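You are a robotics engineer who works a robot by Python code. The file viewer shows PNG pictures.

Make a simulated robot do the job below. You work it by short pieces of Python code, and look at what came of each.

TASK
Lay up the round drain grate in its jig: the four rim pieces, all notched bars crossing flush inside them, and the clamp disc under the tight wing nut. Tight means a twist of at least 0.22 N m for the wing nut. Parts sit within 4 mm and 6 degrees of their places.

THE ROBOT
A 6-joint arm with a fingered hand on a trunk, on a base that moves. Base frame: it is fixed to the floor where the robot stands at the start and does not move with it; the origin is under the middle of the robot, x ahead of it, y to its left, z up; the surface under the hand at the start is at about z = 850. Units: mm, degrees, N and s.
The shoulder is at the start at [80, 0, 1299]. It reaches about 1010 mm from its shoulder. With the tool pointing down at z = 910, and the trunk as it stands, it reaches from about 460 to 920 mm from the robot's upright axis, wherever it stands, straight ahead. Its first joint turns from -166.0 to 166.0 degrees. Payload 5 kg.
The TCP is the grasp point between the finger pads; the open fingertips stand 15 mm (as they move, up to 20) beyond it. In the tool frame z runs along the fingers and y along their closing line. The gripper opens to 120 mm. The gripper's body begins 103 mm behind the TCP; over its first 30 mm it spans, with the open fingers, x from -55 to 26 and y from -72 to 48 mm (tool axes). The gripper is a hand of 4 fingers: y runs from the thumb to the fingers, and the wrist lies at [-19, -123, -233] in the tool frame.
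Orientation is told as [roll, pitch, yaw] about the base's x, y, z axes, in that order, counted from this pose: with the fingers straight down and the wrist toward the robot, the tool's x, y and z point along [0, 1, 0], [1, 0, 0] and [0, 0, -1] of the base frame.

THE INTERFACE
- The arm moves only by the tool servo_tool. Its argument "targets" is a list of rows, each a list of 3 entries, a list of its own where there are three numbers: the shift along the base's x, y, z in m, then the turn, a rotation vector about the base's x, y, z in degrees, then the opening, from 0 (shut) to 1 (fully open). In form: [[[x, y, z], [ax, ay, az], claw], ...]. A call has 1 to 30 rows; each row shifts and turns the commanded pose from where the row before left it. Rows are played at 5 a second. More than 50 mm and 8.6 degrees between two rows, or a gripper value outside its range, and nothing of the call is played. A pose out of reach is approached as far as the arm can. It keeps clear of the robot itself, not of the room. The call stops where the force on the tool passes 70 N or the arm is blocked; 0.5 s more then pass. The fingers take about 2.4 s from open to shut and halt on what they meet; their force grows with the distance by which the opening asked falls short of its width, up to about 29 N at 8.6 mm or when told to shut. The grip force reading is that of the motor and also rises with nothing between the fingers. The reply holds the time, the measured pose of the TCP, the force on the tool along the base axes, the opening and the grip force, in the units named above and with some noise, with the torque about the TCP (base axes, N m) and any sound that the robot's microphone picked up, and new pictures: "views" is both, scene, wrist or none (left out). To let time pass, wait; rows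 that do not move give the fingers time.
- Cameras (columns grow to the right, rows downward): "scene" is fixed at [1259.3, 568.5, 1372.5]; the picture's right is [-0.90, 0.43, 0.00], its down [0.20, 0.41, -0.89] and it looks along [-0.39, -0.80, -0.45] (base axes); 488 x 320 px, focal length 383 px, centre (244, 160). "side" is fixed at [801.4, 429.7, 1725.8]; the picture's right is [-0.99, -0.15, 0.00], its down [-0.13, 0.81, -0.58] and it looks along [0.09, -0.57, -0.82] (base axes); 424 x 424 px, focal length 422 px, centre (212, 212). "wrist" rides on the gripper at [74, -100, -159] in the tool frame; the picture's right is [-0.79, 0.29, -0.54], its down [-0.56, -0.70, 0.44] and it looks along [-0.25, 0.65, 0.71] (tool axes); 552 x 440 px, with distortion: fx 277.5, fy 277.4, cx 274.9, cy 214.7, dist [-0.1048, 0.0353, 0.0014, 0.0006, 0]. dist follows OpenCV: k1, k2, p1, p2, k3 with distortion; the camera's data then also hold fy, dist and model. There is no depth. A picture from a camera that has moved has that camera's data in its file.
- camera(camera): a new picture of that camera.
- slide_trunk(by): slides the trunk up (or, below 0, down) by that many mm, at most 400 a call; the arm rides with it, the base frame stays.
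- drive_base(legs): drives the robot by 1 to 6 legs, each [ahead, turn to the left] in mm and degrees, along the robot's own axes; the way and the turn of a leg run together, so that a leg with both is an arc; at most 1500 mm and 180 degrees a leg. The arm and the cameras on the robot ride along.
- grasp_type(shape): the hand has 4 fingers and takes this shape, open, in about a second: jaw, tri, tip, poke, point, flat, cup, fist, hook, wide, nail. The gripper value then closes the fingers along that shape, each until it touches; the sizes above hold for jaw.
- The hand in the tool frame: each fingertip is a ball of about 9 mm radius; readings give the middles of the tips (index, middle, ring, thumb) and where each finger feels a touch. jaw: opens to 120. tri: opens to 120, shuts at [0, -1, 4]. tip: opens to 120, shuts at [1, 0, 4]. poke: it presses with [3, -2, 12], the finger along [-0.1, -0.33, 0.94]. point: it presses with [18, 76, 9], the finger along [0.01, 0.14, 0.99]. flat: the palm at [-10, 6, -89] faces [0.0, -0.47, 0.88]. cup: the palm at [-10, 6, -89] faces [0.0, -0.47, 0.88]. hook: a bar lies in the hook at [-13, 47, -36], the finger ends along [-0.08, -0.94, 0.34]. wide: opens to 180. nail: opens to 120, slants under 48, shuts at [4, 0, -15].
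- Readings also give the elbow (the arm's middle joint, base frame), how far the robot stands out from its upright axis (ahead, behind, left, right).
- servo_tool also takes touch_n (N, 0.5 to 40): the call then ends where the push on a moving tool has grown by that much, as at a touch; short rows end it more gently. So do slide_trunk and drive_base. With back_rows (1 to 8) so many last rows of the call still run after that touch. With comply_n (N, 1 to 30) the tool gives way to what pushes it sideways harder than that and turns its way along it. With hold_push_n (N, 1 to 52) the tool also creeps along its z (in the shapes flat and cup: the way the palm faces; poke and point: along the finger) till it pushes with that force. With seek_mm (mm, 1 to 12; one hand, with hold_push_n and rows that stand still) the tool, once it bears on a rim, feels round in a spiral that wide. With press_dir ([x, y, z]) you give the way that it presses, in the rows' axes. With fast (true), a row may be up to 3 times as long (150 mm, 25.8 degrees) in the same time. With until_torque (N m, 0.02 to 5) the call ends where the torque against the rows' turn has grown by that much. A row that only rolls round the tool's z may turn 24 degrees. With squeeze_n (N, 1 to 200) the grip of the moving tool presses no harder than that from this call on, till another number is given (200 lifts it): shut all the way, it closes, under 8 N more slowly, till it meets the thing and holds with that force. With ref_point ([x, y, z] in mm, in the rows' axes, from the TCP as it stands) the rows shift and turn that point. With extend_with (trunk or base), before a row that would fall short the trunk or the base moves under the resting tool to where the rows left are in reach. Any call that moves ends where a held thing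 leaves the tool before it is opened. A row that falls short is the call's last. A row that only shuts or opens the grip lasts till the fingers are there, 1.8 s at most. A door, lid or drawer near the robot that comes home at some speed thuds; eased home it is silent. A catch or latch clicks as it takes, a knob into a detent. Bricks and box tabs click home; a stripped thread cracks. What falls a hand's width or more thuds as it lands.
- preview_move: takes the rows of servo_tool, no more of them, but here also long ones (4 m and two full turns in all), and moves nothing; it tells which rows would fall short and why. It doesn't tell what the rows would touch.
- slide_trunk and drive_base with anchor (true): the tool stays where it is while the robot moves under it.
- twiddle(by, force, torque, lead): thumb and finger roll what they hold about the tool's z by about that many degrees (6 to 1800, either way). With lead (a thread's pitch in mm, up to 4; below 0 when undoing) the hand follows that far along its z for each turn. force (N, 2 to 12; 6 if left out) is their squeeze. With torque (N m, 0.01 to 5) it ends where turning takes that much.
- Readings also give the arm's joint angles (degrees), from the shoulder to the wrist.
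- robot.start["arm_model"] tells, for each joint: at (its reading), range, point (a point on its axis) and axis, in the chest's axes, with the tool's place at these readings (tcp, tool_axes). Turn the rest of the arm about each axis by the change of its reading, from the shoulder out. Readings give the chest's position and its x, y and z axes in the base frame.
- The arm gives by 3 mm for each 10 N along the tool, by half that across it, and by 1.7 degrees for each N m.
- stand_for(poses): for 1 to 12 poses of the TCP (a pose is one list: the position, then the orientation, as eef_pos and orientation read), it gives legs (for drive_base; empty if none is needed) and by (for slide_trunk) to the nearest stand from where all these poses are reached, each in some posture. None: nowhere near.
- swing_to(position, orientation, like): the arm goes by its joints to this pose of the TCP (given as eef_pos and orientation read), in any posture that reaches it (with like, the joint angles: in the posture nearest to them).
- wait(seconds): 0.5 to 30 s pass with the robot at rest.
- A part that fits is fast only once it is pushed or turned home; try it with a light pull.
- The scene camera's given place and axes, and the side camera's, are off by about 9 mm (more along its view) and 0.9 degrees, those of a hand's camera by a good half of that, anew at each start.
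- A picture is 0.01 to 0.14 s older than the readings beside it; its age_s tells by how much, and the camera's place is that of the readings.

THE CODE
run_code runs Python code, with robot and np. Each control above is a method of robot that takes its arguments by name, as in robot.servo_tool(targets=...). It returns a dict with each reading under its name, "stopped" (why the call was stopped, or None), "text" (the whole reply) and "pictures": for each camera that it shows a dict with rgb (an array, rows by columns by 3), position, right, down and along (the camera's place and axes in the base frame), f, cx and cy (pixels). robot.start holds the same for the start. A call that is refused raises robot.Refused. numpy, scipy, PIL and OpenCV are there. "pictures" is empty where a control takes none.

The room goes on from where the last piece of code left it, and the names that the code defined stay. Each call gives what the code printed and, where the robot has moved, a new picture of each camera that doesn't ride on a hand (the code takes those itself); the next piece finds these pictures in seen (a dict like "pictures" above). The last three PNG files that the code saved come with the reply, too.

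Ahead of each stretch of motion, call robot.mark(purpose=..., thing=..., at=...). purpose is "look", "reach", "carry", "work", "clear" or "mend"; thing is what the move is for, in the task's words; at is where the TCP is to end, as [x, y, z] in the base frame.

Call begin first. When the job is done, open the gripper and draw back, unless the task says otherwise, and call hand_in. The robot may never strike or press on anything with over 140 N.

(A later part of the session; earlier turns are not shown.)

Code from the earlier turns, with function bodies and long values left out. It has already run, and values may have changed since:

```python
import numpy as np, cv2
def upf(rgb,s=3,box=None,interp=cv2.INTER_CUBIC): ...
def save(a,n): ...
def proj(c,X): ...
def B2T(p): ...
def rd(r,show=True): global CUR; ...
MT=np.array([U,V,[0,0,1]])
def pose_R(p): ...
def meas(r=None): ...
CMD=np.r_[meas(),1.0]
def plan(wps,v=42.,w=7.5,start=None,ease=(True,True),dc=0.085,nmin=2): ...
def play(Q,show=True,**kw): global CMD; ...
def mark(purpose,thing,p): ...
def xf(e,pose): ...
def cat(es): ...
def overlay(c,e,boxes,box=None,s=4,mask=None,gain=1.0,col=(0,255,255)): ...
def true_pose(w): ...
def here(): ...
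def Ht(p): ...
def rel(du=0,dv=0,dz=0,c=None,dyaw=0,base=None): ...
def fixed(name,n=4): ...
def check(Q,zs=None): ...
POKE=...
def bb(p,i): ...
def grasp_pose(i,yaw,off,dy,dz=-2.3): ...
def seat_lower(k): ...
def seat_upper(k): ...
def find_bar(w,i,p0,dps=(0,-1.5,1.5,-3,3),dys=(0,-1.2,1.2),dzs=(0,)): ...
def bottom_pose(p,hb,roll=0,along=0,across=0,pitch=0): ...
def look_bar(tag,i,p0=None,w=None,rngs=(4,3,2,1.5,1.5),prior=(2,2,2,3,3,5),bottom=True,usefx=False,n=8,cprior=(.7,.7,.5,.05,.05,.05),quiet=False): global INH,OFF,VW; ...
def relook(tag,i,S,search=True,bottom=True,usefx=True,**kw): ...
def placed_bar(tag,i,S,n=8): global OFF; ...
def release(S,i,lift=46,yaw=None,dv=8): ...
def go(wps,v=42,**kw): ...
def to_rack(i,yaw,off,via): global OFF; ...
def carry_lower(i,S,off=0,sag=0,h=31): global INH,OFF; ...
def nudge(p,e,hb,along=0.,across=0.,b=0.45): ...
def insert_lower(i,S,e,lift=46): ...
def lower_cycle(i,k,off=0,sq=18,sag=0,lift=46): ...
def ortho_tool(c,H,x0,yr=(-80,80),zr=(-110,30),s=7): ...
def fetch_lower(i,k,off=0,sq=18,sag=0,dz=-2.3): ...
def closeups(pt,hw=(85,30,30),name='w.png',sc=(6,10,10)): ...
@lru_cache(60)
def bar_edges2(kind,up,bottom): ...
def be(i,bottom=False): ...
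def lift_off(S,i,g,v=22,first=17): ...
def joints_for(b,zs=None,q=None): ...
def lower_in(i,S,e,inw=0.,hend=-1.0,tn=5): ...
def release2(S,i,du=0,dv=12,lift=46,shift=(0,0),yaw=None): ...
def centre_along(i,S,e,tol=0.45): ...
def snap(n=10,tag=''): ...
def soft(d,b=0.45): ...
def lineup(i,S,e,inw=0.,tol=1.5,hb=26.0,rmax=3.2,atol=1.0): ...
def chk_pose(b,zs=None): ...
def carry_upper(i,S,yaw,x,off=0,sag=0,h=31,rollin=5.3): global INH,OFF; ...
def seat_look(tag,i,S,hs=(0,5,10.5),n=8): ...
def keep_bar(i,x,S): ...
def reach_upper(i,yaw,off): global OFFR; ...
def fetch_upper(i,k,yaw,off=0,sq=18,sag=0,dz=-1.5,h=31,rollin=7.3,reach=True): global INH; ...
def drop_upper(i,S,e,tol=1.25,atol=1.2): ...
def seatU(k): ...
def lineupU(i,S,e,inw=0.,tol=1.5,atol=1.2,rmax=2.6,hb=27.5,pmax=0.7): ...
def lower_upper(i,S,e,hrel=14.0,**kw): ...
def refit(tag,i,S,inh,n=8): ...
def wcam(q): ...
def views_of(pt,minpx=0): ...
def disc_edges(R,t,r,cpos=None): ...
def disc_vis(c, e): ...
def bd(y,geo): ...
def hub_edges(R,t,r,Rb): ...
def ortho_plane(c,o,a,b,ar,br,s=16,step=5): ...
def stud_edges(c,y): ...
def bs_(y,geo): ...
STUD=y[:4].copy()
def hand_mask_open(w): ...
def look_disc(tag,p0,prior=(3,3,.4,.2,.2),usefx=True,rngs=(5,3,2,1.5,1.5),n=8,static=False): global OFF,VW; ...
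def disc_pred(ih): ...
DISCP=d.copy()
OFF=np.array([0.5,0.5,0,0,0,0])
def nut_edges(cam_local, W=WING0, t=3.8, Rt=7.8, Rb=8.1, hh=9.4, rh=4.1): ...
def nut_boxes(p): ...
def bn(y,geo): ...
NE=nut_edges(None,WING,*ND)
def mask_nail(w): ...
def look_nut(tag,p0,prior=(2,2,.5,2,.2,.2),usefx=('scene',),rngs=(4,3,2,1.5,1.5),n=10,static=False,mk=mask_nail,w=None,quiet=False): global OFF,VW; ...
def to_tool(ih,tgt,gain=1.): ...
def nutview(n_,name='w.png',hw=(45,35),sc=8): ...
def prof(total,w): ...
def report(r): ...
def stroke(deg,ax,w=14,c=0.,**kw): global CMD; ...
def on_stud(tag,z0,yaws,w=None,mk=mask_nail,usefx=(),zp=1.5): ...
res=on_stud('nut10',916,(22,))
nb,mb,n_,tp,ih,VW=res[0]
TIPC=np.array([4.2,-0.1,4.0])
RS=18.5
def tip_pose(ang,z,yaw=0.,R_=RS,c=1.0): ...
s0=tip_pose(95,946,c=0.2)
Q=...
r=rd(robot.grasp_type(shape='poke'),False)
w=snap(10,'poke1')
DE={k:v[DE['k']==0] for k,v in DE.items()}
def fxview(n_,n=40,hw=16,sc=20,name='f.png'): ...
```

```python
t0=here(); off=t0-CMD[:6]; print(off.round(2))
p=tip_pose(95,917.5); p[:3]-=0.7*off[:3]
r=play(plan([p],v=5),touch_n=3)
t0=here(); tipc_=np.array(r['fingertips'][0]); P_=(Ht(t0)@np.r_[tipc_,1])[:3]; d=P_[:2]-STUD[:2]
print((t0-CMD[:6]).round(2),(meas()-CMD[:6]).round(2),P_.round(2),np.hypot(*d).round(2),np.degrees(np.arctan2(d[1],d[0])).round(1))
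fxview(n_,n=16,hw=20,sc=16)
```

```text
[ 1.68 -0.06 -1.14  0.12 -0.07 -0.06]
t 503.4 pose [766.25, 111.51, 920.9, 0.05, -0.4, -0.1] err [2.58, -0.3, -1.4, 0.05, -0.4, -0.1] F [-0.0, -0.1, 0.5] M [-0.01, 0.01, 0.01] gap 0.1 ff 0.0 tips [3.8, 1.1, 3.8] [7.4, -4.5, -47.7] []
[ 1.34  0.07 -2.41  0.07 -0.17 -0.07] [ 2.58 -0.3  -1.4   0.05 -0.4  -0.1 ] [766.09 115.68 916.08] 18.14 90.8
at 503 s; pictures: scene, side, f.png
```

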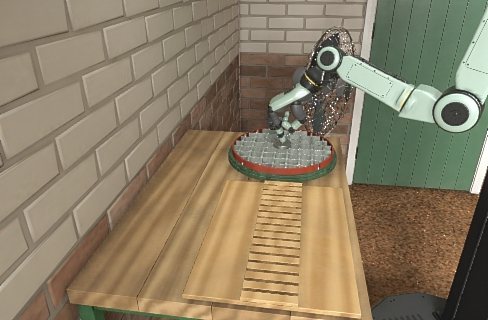

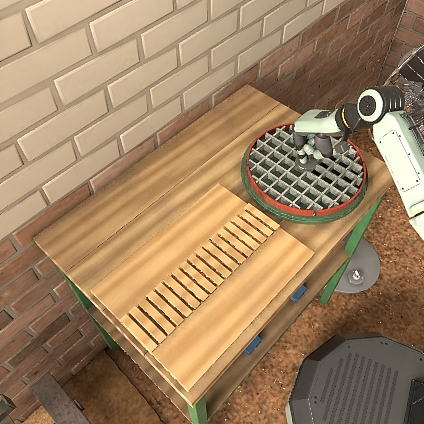

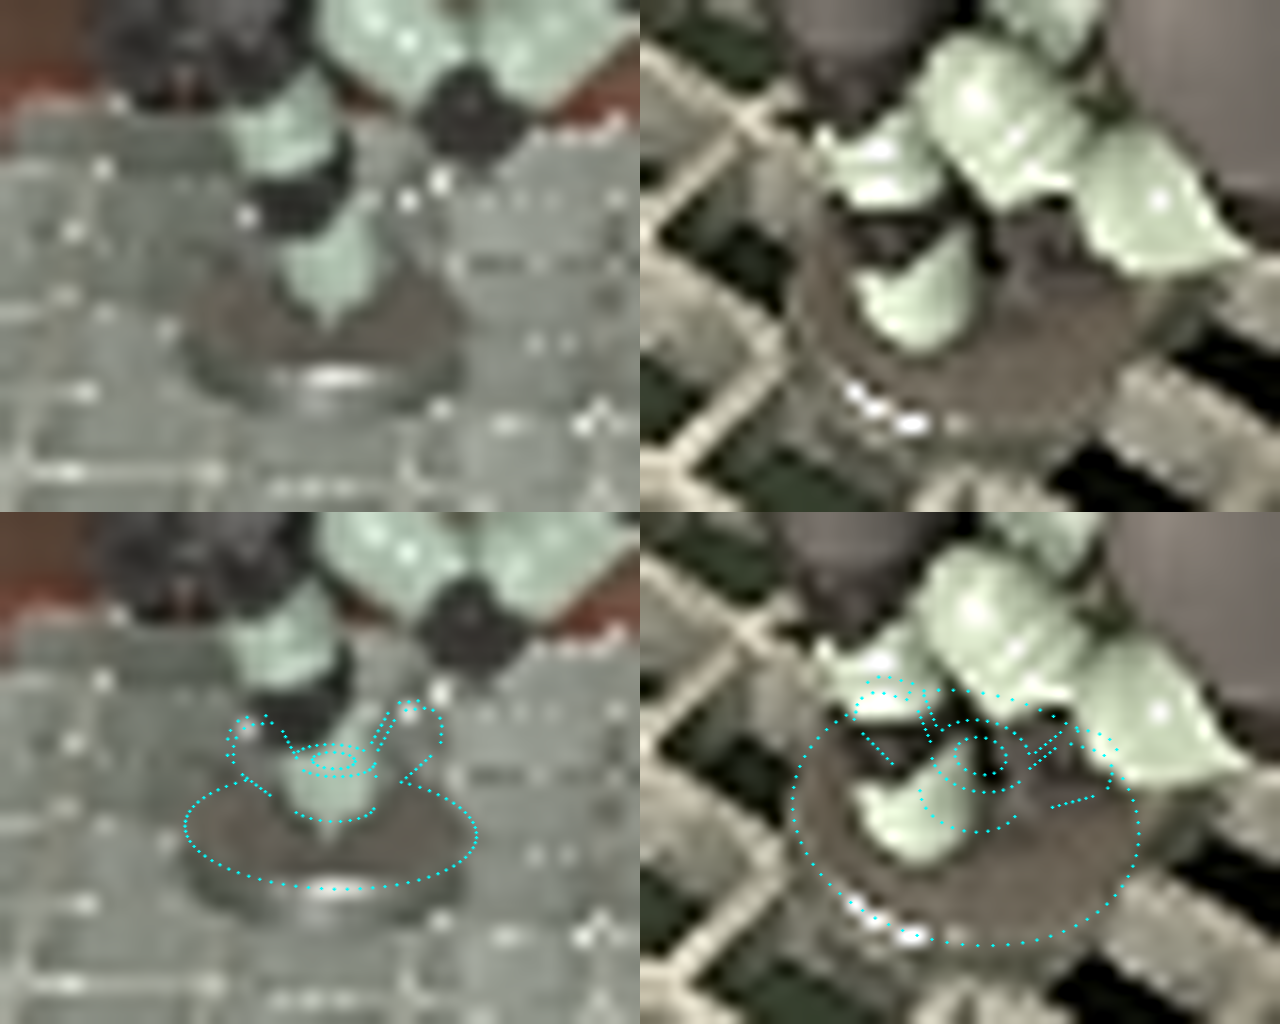

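```python
SOFF=np.array([1.9,0.,-1.8])
def circ(a0,a1,n,z0,z1,R_=18.9):
    Q=[]
    for t in np.linspace(0,1,n+1)[1:]:
        p=tip_pose(a0+(a1-a0)*t,z0+(z1-z0)*t,R_=R_); p[:3]-=SOFF; Q.append(p)
    return np.array(Q)
def tipstate():
    t0=here(); P_=(Ht(t0)@np.r_[np.array(CUR['fingertips'][0]),1])[:3]; d=P_[:2]-STUD[:2]; a=np.degrees(np.arctan2(d[1],d[0]))
    print('off',(t0-CMD[:6]).round(2),'tip',P_.round(2),'R %.2f ang %.1f'%(np.hypot(*d),a)); return a
Q=circ(91,91-940,30,917,916.3)
mark('work','wing nut',Q[-1])
r=play(Q,touch_n=6)
a_=tipstate()
nn=np.array([STUD[0],STUD[1],912,a_-31,0,0]); fxview(nn,n=30)
w=snap(10,'spin1'); save(upf(w['rgb'],6,(190,200,360,330)),'w.png')
```

```text
t 516.2 pose [754.98, 78.25, 919.0, 0.05, -0.2, -0.1] err [2.31, -0.41, -3.1, 0.05, -0.2, -0.1] F [1.8, 0.0, 0.2] M [0.01, -0.01, -0.02] gap 0.1 ff 0.0 tips [3.0, 4.5, 5.1] [7.4, -4.5, -47.7] ['touch: [[9.9, 0.4, 1.7], -, -, -]']
off [ 1.94 -0.22 -3.35  0.06 -0.18 -0.05] tip [759.09  81.43 913.64] R 17.68 ang -114.3
at 516 s; pictures: scene, side, f.png, w.png
```

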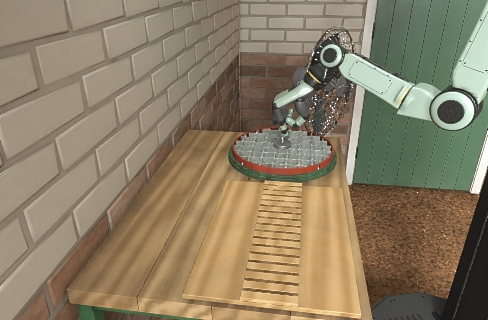

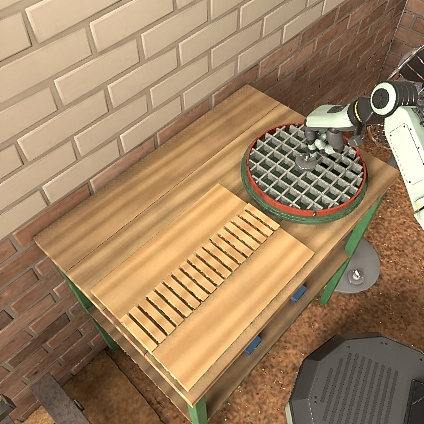

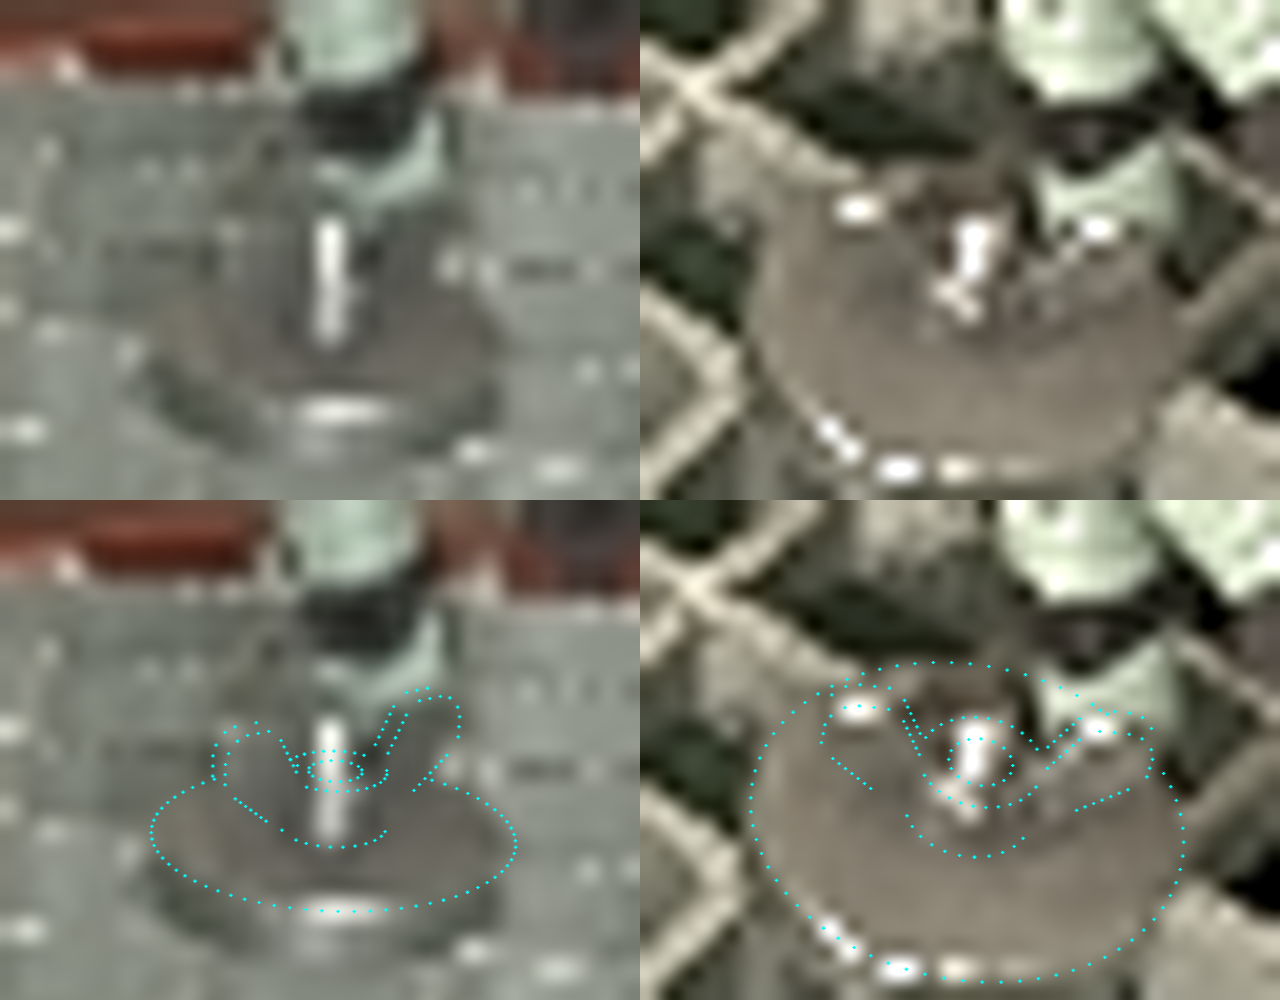

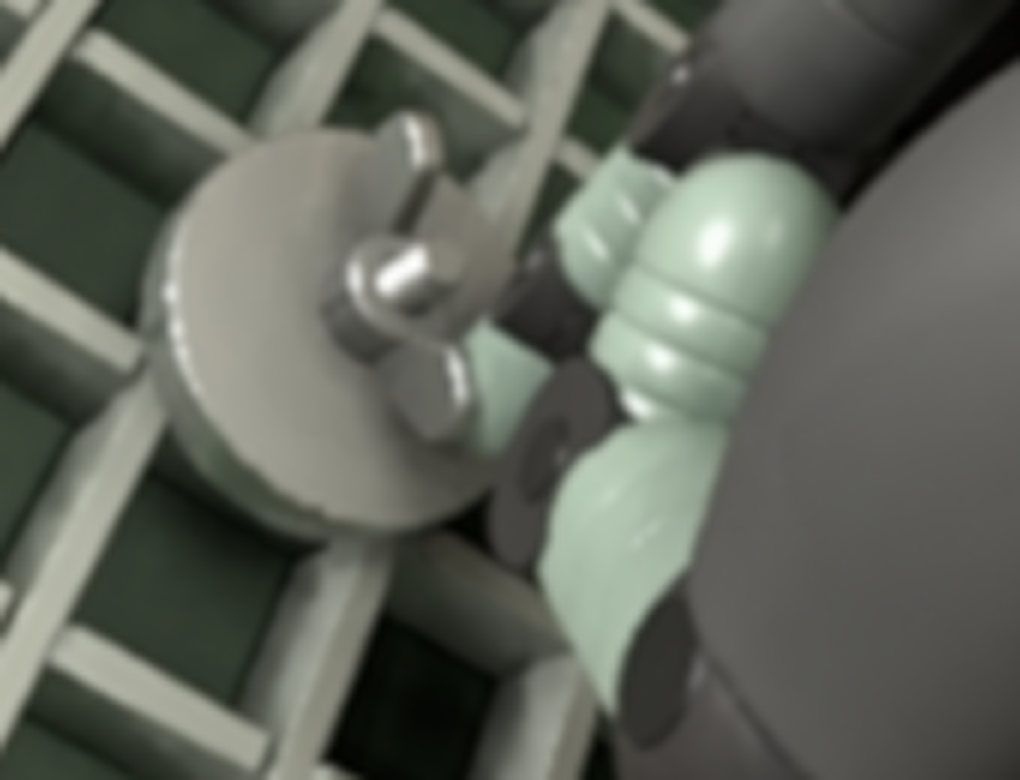

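```python
def mask_poke(w):
    m=np.zeros(POKE.shape,np.uint8)
    pts=np.array([[470,310],[505,280],[550,220],[620,130],[700,30],[1020,-200],[2200,-200],[2200,1500],[700,1500],[600,720],[530,580],[480,540],[475,440]])/6+[190,200]
    cv2.fillPoly(m,[pts.round().astype(np.int32)],1); return m.astype(bool)|(POKE&(np.arange(552)[None,:]>300))
res=on_stud('nut11',912,(35,),mk=mask_poke,zp=3)
nb,mb,n_,tp,ih,VW=res[0]; nutview(n_)
```

```text
35 [766.35  97.49 912.02  33.91  -0.02  -0.02] 90 0.4 [19.82 11.57  7.78] [ 0.22 -0.76  1.1 ]
at 516 s; pictures: w.png
```

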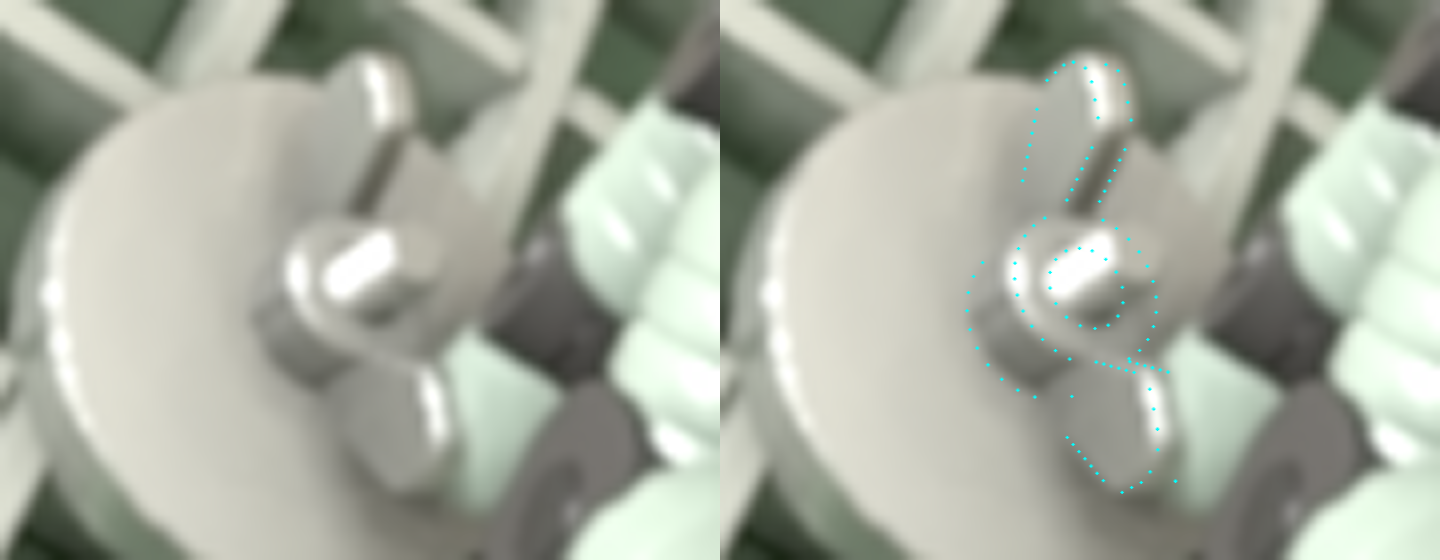

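```python
Q=circ(91-940,91-940-750,25,916.4,916.2)
mark('work','wing nut',Q[-1])
r=play(Q,touch_n=4.8)
a_=tipstate()
nn=np.array([STUD[0],STUD[1],910.4,a_-31,0,0]); fxview(nn,n=30)
w=snap(10,'spin2'); save(upf(w['rgb'],6,(190,200,360,330)),'w.png')
```

```text
t 522.5 pose [749.61, 89.71, 921.6, 0.05, -0.3, -0.2] err [2.7, 3.15, -0.4, 0.05, -0.3, -0.2] F [-0.6, 0.5, 1.0] M [-0.03, 0.04, -0.01] gap 0.1 ff 0.1 tips [2.8, 1.9, 4.6] [7.4, -4.5, -47.7] ["stopped in row 15: the force on the tool changed by as much as was asked; the commanded pose now lies on the row's line, as far along as the tool got"]
off [ 0.41  0.76  0.23 -0.03  0.06  0.01] tip [751.9   93.26 917.22] R 15.08 ang -163.5
at 522 s; pictures: scene, side, f.png, w.png
```

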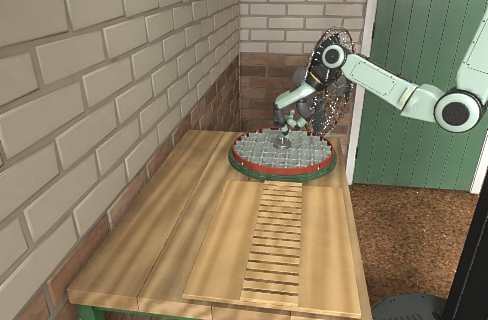

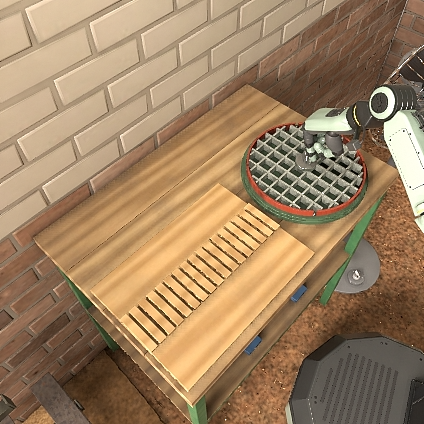

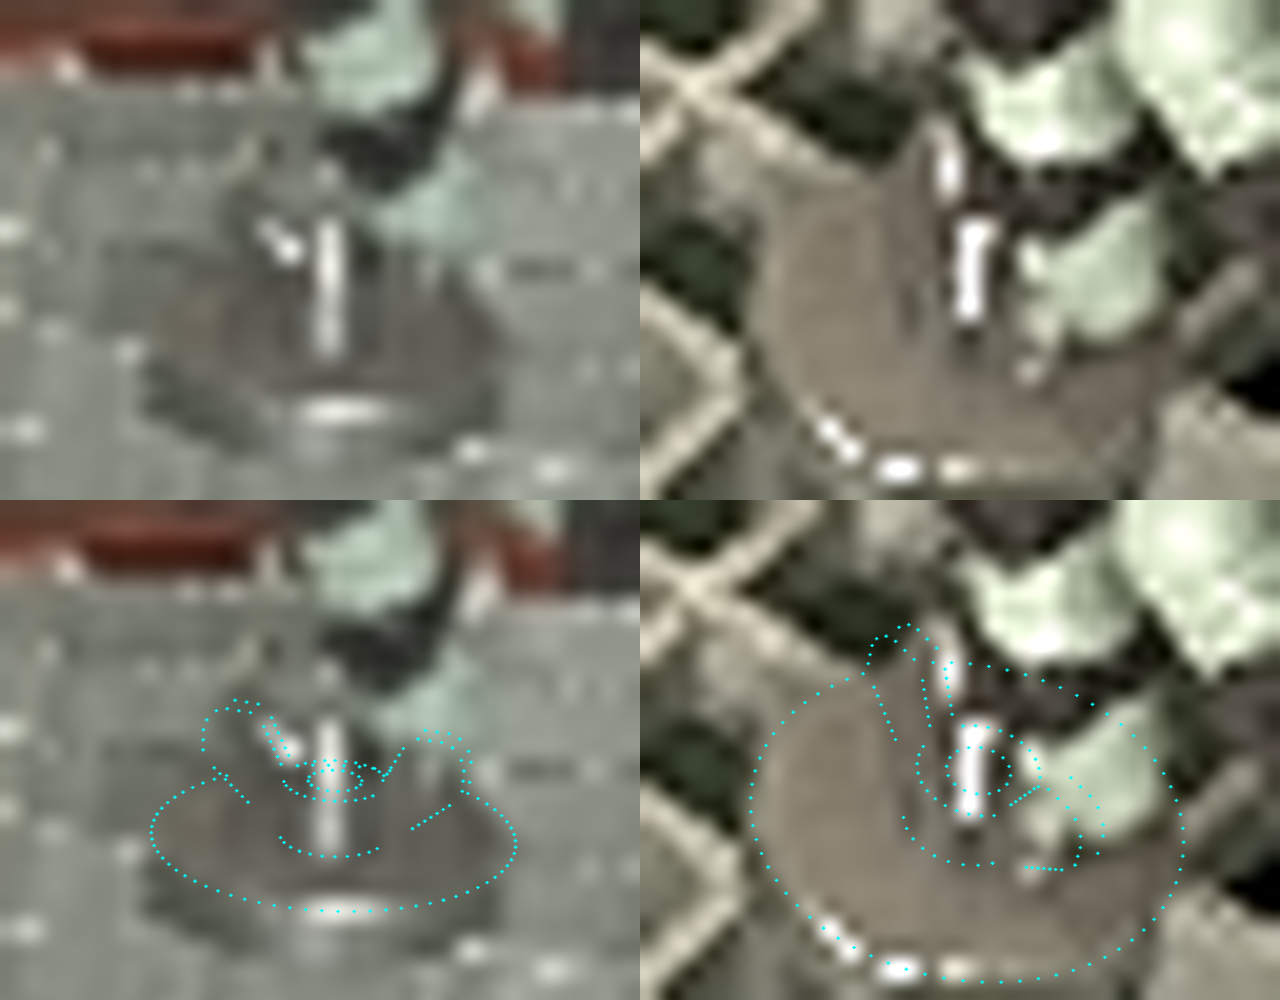

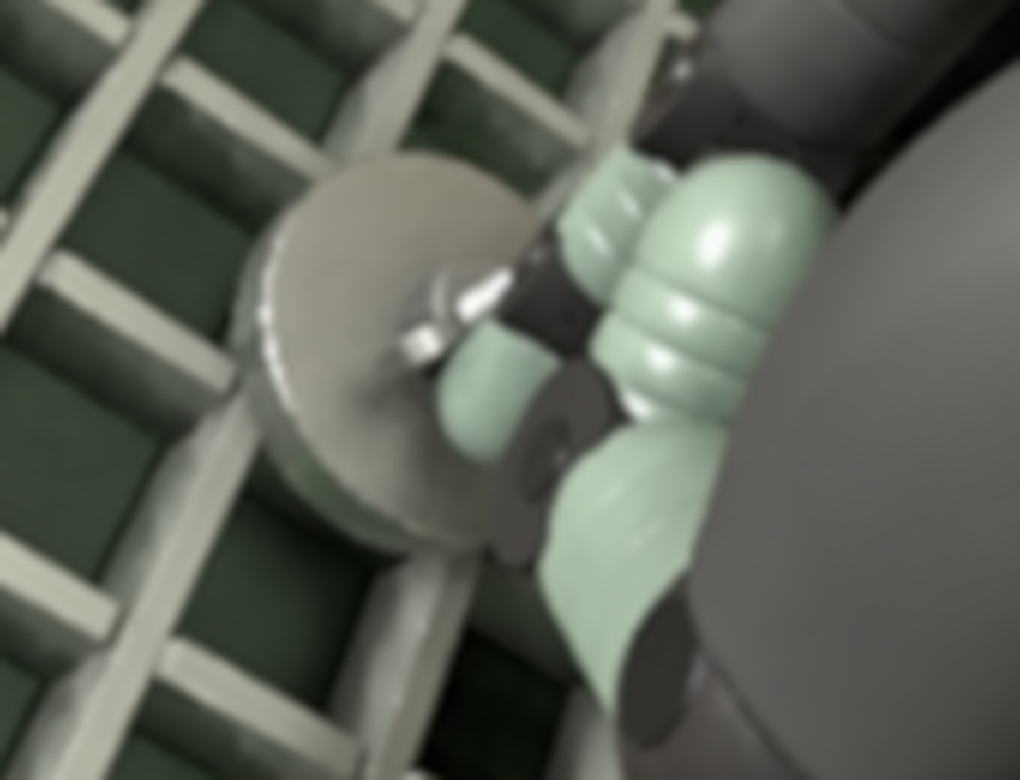

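```python
def mask_poke2(w):
    m=np.zeros(POKE.shape,np.uint8)
    pts=np.array([[430,400],[450,350],[490,310],[505,280],[550,220],[620,130],[700,30],[1020,-200],[2200,-200],[2200,1500],[700,1500],[600,720],[530,580],[480,540],[475,470]])/6+[190,200]
    cv2.fillPoly(m,[pts.round().astype(np.int32)],1); return m.astype(bool)|(POKE&(np.arange(552)[None,:]>300))
res=on_stud('nut12',910.5,(135,145,155),mk=mask_poke2,zp=1,usefx=('side',))
nb,mb,n_,tp,ih,VW=res[1]; nutview(n_); fxview(n_,n=30)
```

```text
135 [766.32  97.48 910.68 136.69  -0.02   0.02] 43 0.45 [ 7.37 16.57 10.18] [-0.22 -0.33 -0.88]
145 [766.3   97.49 910.5  146.92   0.    -0.  ] 40 0.28 [ 7.38 16.55 10.37] [-0.22 -0.34 -0.87]
155 [766.23  97.44 910.43 155.85   0.03  -0.02] 35 0.44 [ 7.32 16.48 10.43] [-0.22 -0.33 -0.88]
at 522 s; pictures: w.png, f.png
```

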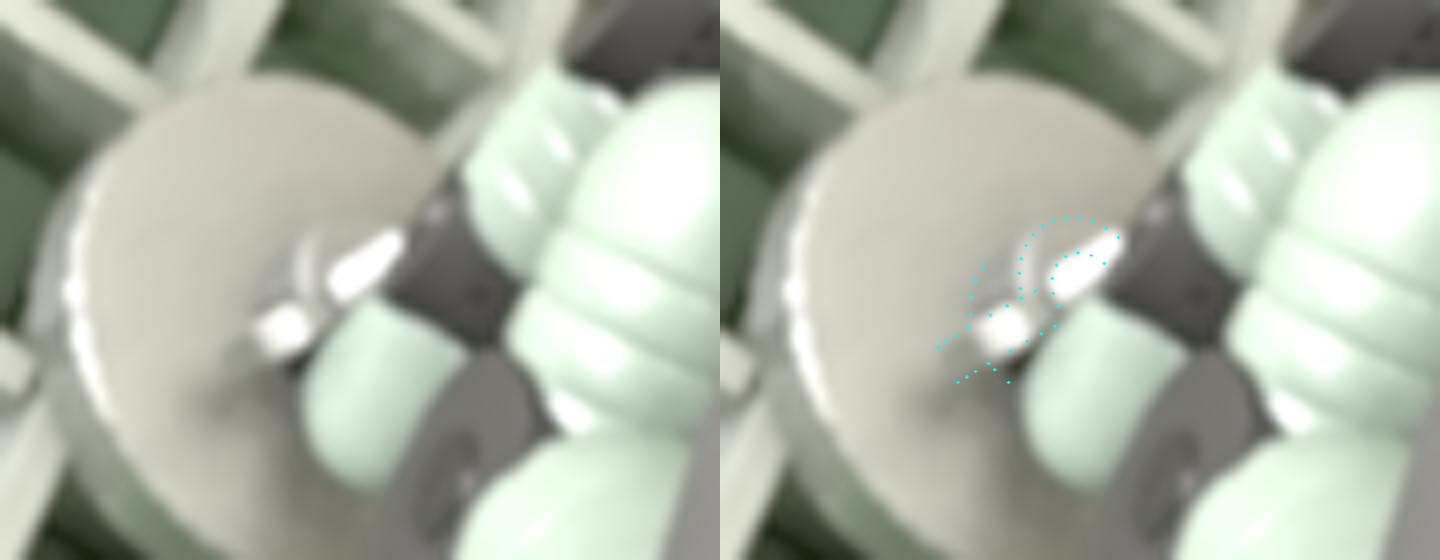

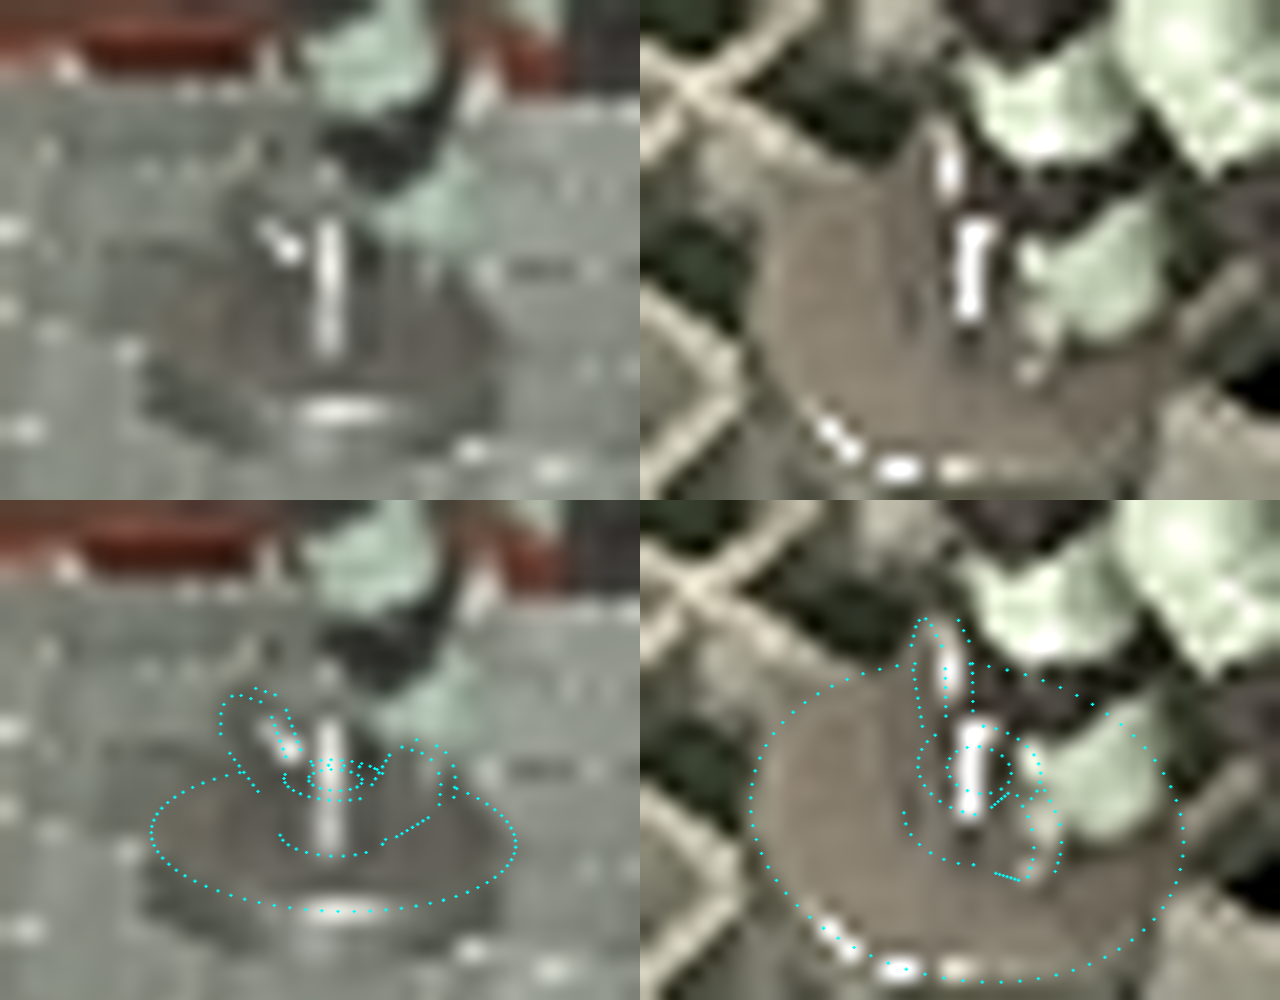

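```python
AX=np.array([3.4,-0.6,0])
def over(yaw,z,c): 
    p=np.r_[STUD[:2],z]-MT@pose_R([0,0,0,yaw,0,0])@AX; return np.r_[p,yaw,0,0,c]
g=over(22,899,0.15); mark('reach','wing nut',g)
r=play(plan([rel(du=-1,dv=-1,dz=13),over(22,946,1.0)],v=10,w=6))
r=rd(robot.grasp_type(shape='nail'),False); CMD[6]=1.0; report(r)
Q=plan([over(22,938,0.4),over(22,921,0.15)],v=8); Q=np.vstack([Q,Q[-1:]])
r=play(Q)
res=on_stud('nut13',910.5,(147,),zp=1.5,usefx=('side',))
nb,mb,n_,tp,ih,VW=res[0]; nutview(n_); print(tp.round(2),OFF.round(2))
```

```text
t 524.4 pose [769.26, 95.67, 946.5, 22.15, -0.1, -0.0] err [1.07, 1.06, 0.5, 0.15, -0.1, -0.0] F [0.4, 0.1, -0.5] M [-0.01, -0.01, -0.01] gap 0.1 ff 0.0 tips [3.4, 0.0, 4.5] [7.4, -4.5, -47.7] []
t 525.3 pose [769.15, 95.83, 946.6, 22.05, -0.0, 0.1] F [-0.0, -0.1, -0.8] M [-0.04, 0.01, 0.01] gap 108.9 ff 0.0 tips [0.3, 68.1, 2.6] [-0.4, -64.7, 3.4] []
t 530.1 pose [767.32, 94.96, 921.2, 22.05, -0.1, 0.1] err [-0.86, 0.35, 0.2, 0.05, -0.1, 0.1] F [0.4, 0.4, 0.3] M [0.03, -0.01, 0.01] gap 19.7 ff 0.1 tips [5.5, 17.6, -15.4] [3.3, -20.7, -17.0] []
147 [766.47  97.66 911.15 148.29  -0.01   0.04] 77 0.32 [ 3.4  -0.73  8.97] [0.49 1.08 0.7 ]
[768.44  94.77 920.11  22.    -0.05   0.08] [ 0.25  0.15 -0.89  0.   -0.05  0.08]
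at 530 s; pictures: scene, side, w.png
```

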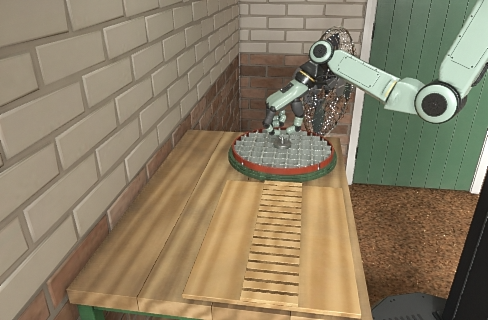

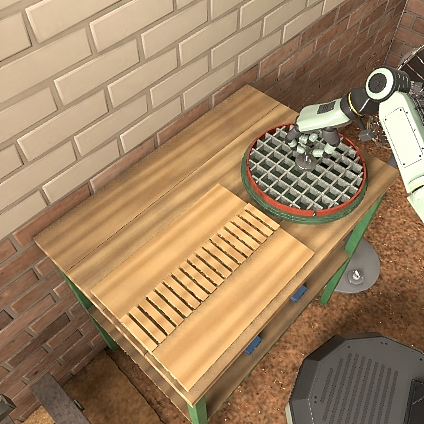

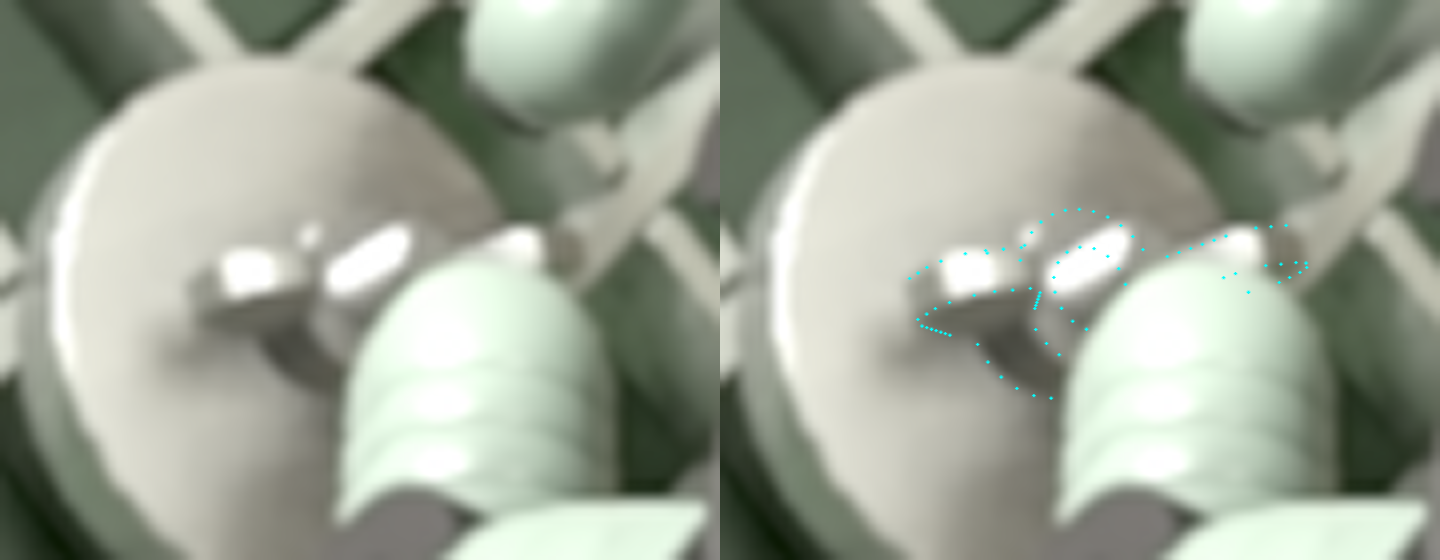

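```python
dd=to_tool(ih,(3.9,-1.2,-11.3)); print(dd)
r=play(plan([rel(*dd)],v=4.5),touch_n=3)
res=on_stud('nut14',910.5,(147,),zp=1.5)
nb,mb,n_,tp,ih,VW=res[0]; nutview(n_); print(tp.round(2),OFF.round(2))
```

```text
[  0.62056194  -0.28599642 -20.27445013]
t 532.2 pose [770.13, 94.21, 900.6, 22.05, -0.0, 0.0] err [1.32, -0.12, -0.13, 0.05, -0.0, 0.0] F [-0.3, -0.3, 0.5] M [-0.01, 0.0, -0.02] gap 19.4 ff 0.0 tips [4.5, 18.3, -15.6] [3.4, -20.2, -16.6] []
147 [766.4   97.73 911.15 148.43   0.03   0.06] 83 0.26 [  4.06  -1.8  -11.71] [ 0.23  0.48 -1.36]
[769.57  94.67 899.43  21.97  -0.04   0.19] [ 0.76  0.34 -1.29 -0.03 -0.04  0.19]
at 532 s; pictures: scene, side, w.png
```

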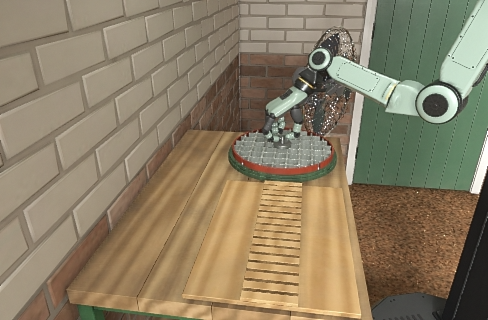

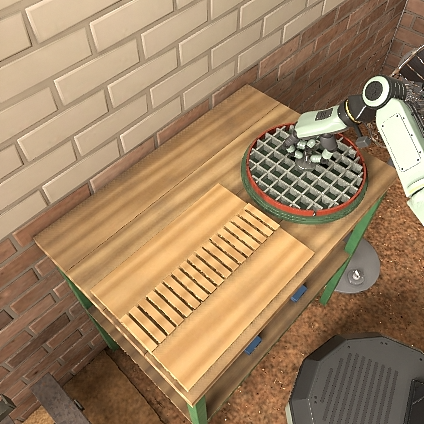

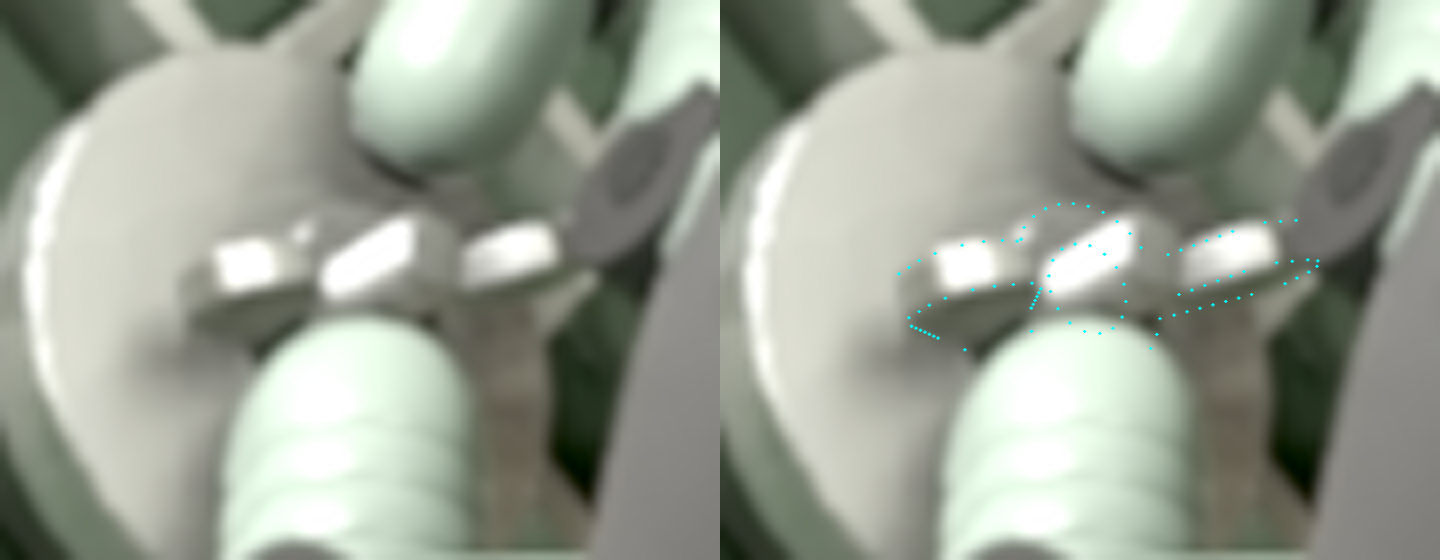

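```python
def twist(r=None):
    r=r or CUR; tp_=here(); F=B2T(r['contact_force']); M=B2T(r['moment']); d=(tp_[:2]-STUD[:2])/1000
    return M[2]+d[0]*F[1]-d[1]*F[0]
mark('work','wing nut',over(-45,900,0.15))
r=stroke(-130,(4.06,-1.5,0),w=5,c=0.15,until_torque=0.2)
print('twist about stud %.3f'%twist())
yw=meas()[3]
res=on_stud('nut15',911,[min(148,yw+90+k) for k in (55,70,85)],zp=1.)
res.sort(key=lambda x:-x[0]/x[1])
nb,mb,n_,tp,ih,VW=res[0]; nutview(n_); print(tp.round(2),OFF.round(2))
```

```text
t 536.9 pose [763.38, 95.79, 900.5, -53.55, 0.1, 0.3] F [-0.3, 1.1, 0.5] M [0.06, -0.01, 0.21] gap 19.6 ff 0.1 tips [4.9, 18.9, -13.7] [2.2, -19.3, -16.1] ['touch: [[-2.2, 12.8, -7.7], -, -, [9.1, -13.6, -9.3]]', 'stopped in row 17: the torque grew by the amount asked; the commanded pose is now the measured one']
twist about stud 0.206
91.45337787514109 [766.46  97.59 910.4   96.1    0.     0.01] 61 0.31 [  4.09  -0.95 -10.09] [ 0.62 -0.26 -1.46]
106.45337787514109 [766.55  97.64 909.96 105.62   0.01  -0.01] 56 0.5 [ 4.19 -0.93 -9.65] [ 0.61 -0.26 -1.46]
121.45337787514109 [766.46  97.65 909.7  125.2   -0.    -0.01] 36 0.48 [ 4.12 -0.99 -9.39] [ 0.62 -0.26 -1.45]
[763.78  94.41 900.29 -53.46   0.08   0.23] [ 0.4  -1.38 -0.2   0.09 -0.02 -0.07]
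at 537 s; pictures: scene, side, w.png
```

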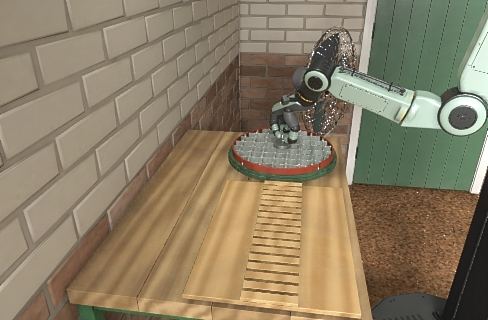

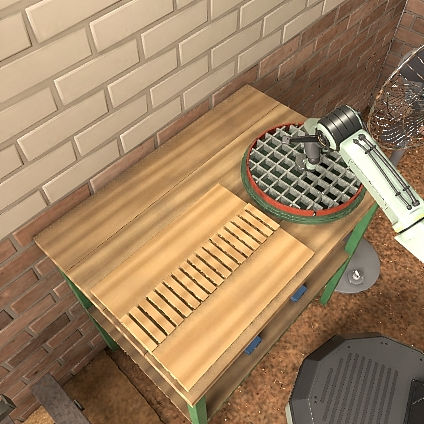

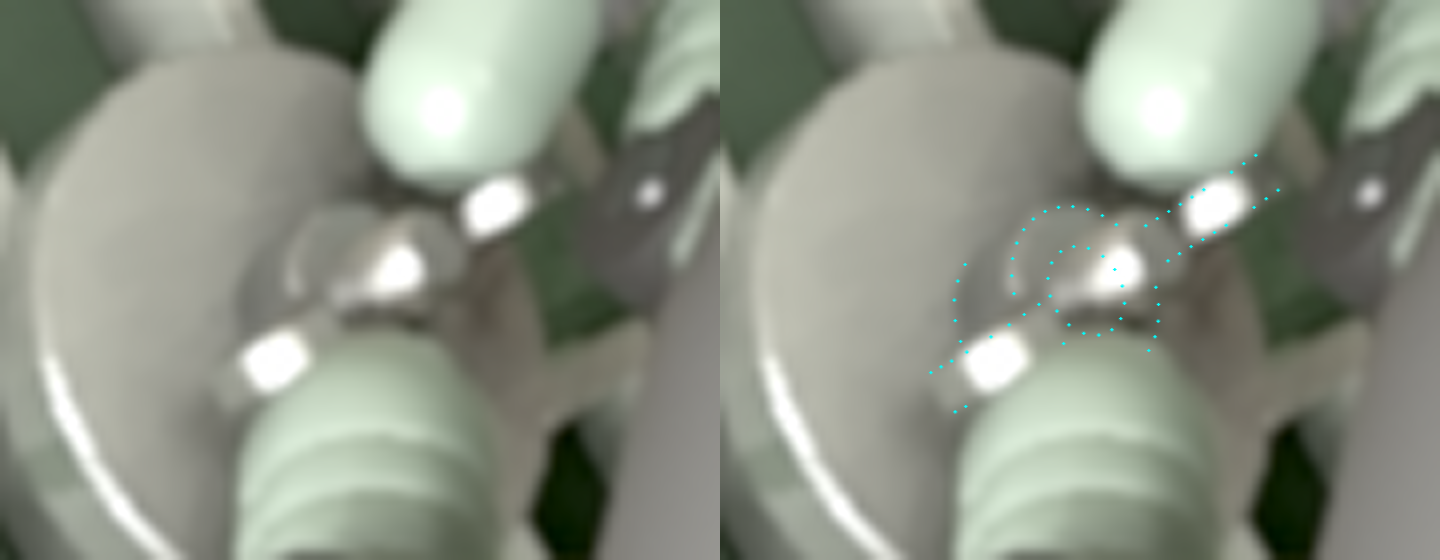

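```python
r=stroke(-52,(4.09,-1.0,0),w=3.5,c=0.15,until_torque=0.11)
print('twist about stud %.3f'%twist())
yw=meas()[3]
res=on_stud('nut16',910.4,[yw+90+k for k in (54,60,66)],zp=1.)
res.sort(key=lambda x:-x[0]/x[1])
nb,mb,n_,tp,ih,VW=res[0]; nutview(n_); print(tp.round(2),OFF.round(2))
```

```text
t 538.7 pose [763.93, 96.04, 899.4, -60.95, 0.1, 0.4] F [0.2, -0.3, -0.5] M [0.03, -0.02, 0.17] gap 19.7 ff 7.1 tips [5.2, 17.9, -15.0] [2.1, -19.3, -16.5] ['touch: [[-0.7, 12.0, -7.6], -, -, [9.0, -14.0, -8.9]]', 'stopped in row 4: the torque grew by the amount asked; the commanded pose is now the measured one']
twist about stud 0.172
83.05337787514108 [766.42  97.54 910.28  89.65   0.01   0.03] 60 0.18 [  3.97  -0.79 -10.66] [-0.04  0.38  0.48]
89.05337787514108 [766.42  97.54 910.27  89.67   0.01   0.03] 62 0.21 [  3.97  -0.78 -10.66] [-0.04  0.38  0.48]
95.05337787514108 [766.43  97.54 910.26  89.74   0.01   0.03] 60 0.2 [  3.97  -0.78 -10.65] [-0.04  0.38  0.48]
[763.4   94.95 899.59 -60.98   0.06   0.38] [-0.53 -1.09  0.19 -0.03 -0.04 -0.02]
at 539 s; pictures: scene, side, w.png
```

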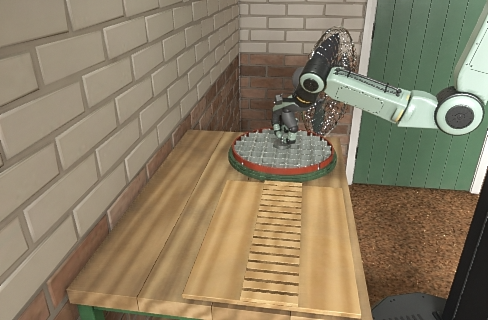

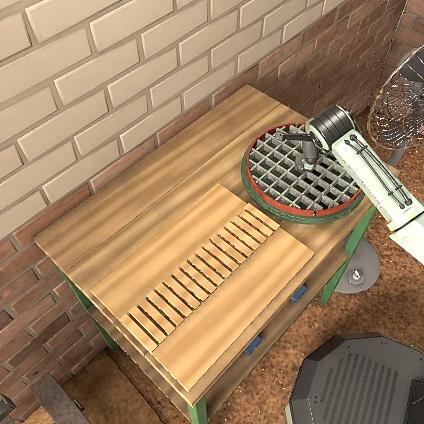

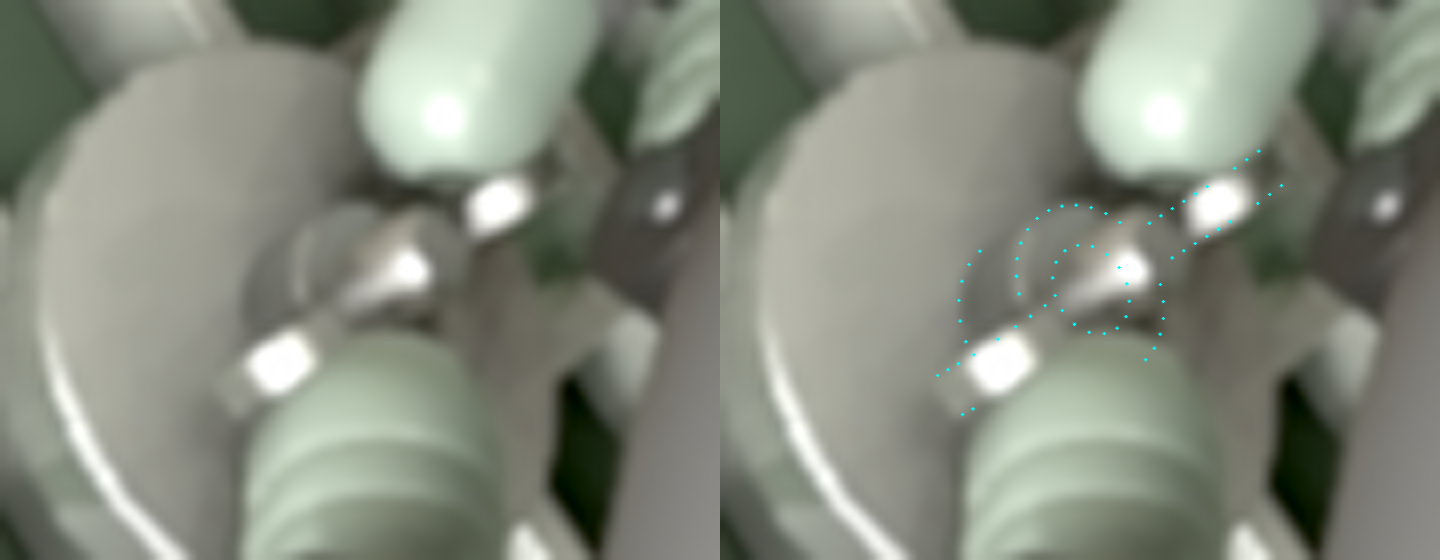

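```python
r=stroke(-12,(3.97,-0.8,0),w=3,c=0.15,until_torque=0.2)
print('twist about stud %.3f'%twist())
yw=meas()[3]
res=on_stud('nut17',910.3,[yw+90+k for k in (61,)],zp=1.)
nb,mb,n_,tp,ih,VW=res[0]; nutview(n_); print(tp.round(2),OFF.round(2))
print(r['text'])
```

```text
t 541.0 pose [765.46, 95.39, 900.8, -71.75, 0.1, 0.5] F [2.2, 0.0, 0.8] M [0.02, -0.01, 0.28] gap 18.7 ff 4.2 tips [5.2, 17.9, -15.0] [-1.3, -20.1, -16.7] ['touch: [[-1.2, 11.2, -8.9], -, -, [4.8, -15.3, -10.6]]', 'stopped in row 6: the torque grew by the amount asked; the commanded pose is now the measured one']
twist about stud 0.283
79.2533778751411 [766.41  97.52 910.27  87.53   0.01  -0.  ] 71 0.36 [  2.25  -1.03 -10.1 ] [-0.18 -0.08 -0.38]
[764.69  95.85 900.15 -71.76   0.17   0.53] [-0.77  0.46 -0.65 -0.01  0.07  0.03]
clock: 541.0
eef_pos: [687.0, -350.8, 900.8]
orientation: [0.5, -0.1, -105.9]
contact_force: [1.8, -1.2, 0.8]
moment: [0.01, -0.02, 0.28]
finger_gap: 18.7
finger_force: 4.2
shape: nail
fingertips: [[5.2, 17.9, -15.0], [-12.7, -4.0, -65.1], [-32.7, -6.1, -74.6], [-1.3, -20.1, -16.7]]
touch: [[-1.2, 11.2, -8.9], -, -, [4.8, -15.3, -10.6]]
joint angles: [26.6, 7.1, 0.0, 98.4, -32.4, -86.8, 59.8]
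elbow: [451.2, 2.8, 1078.1]
joints allow a turn about the tool's z of: [50.0, -170.0]
trunk travel left (down, up): [-758.0, 82.0]
robot x, y, heading: [308.5, 85.2, -16.1]
stands out: [573.0, 296.0, 338.0, 384.0]
chest position: [310.2, 85.5, 1479.0]
chest axes: [[0.9607, -0.2775, -0.0003], [0.2775, 0.9607, 0.0001], [0.0003, -0.0002, 1.0]]
stops so far: 1
stopped in row 6: the torque grew by the amount asked; the commanded pose is now the measured one
at 541 s; pictures: scene, side, w.png
```

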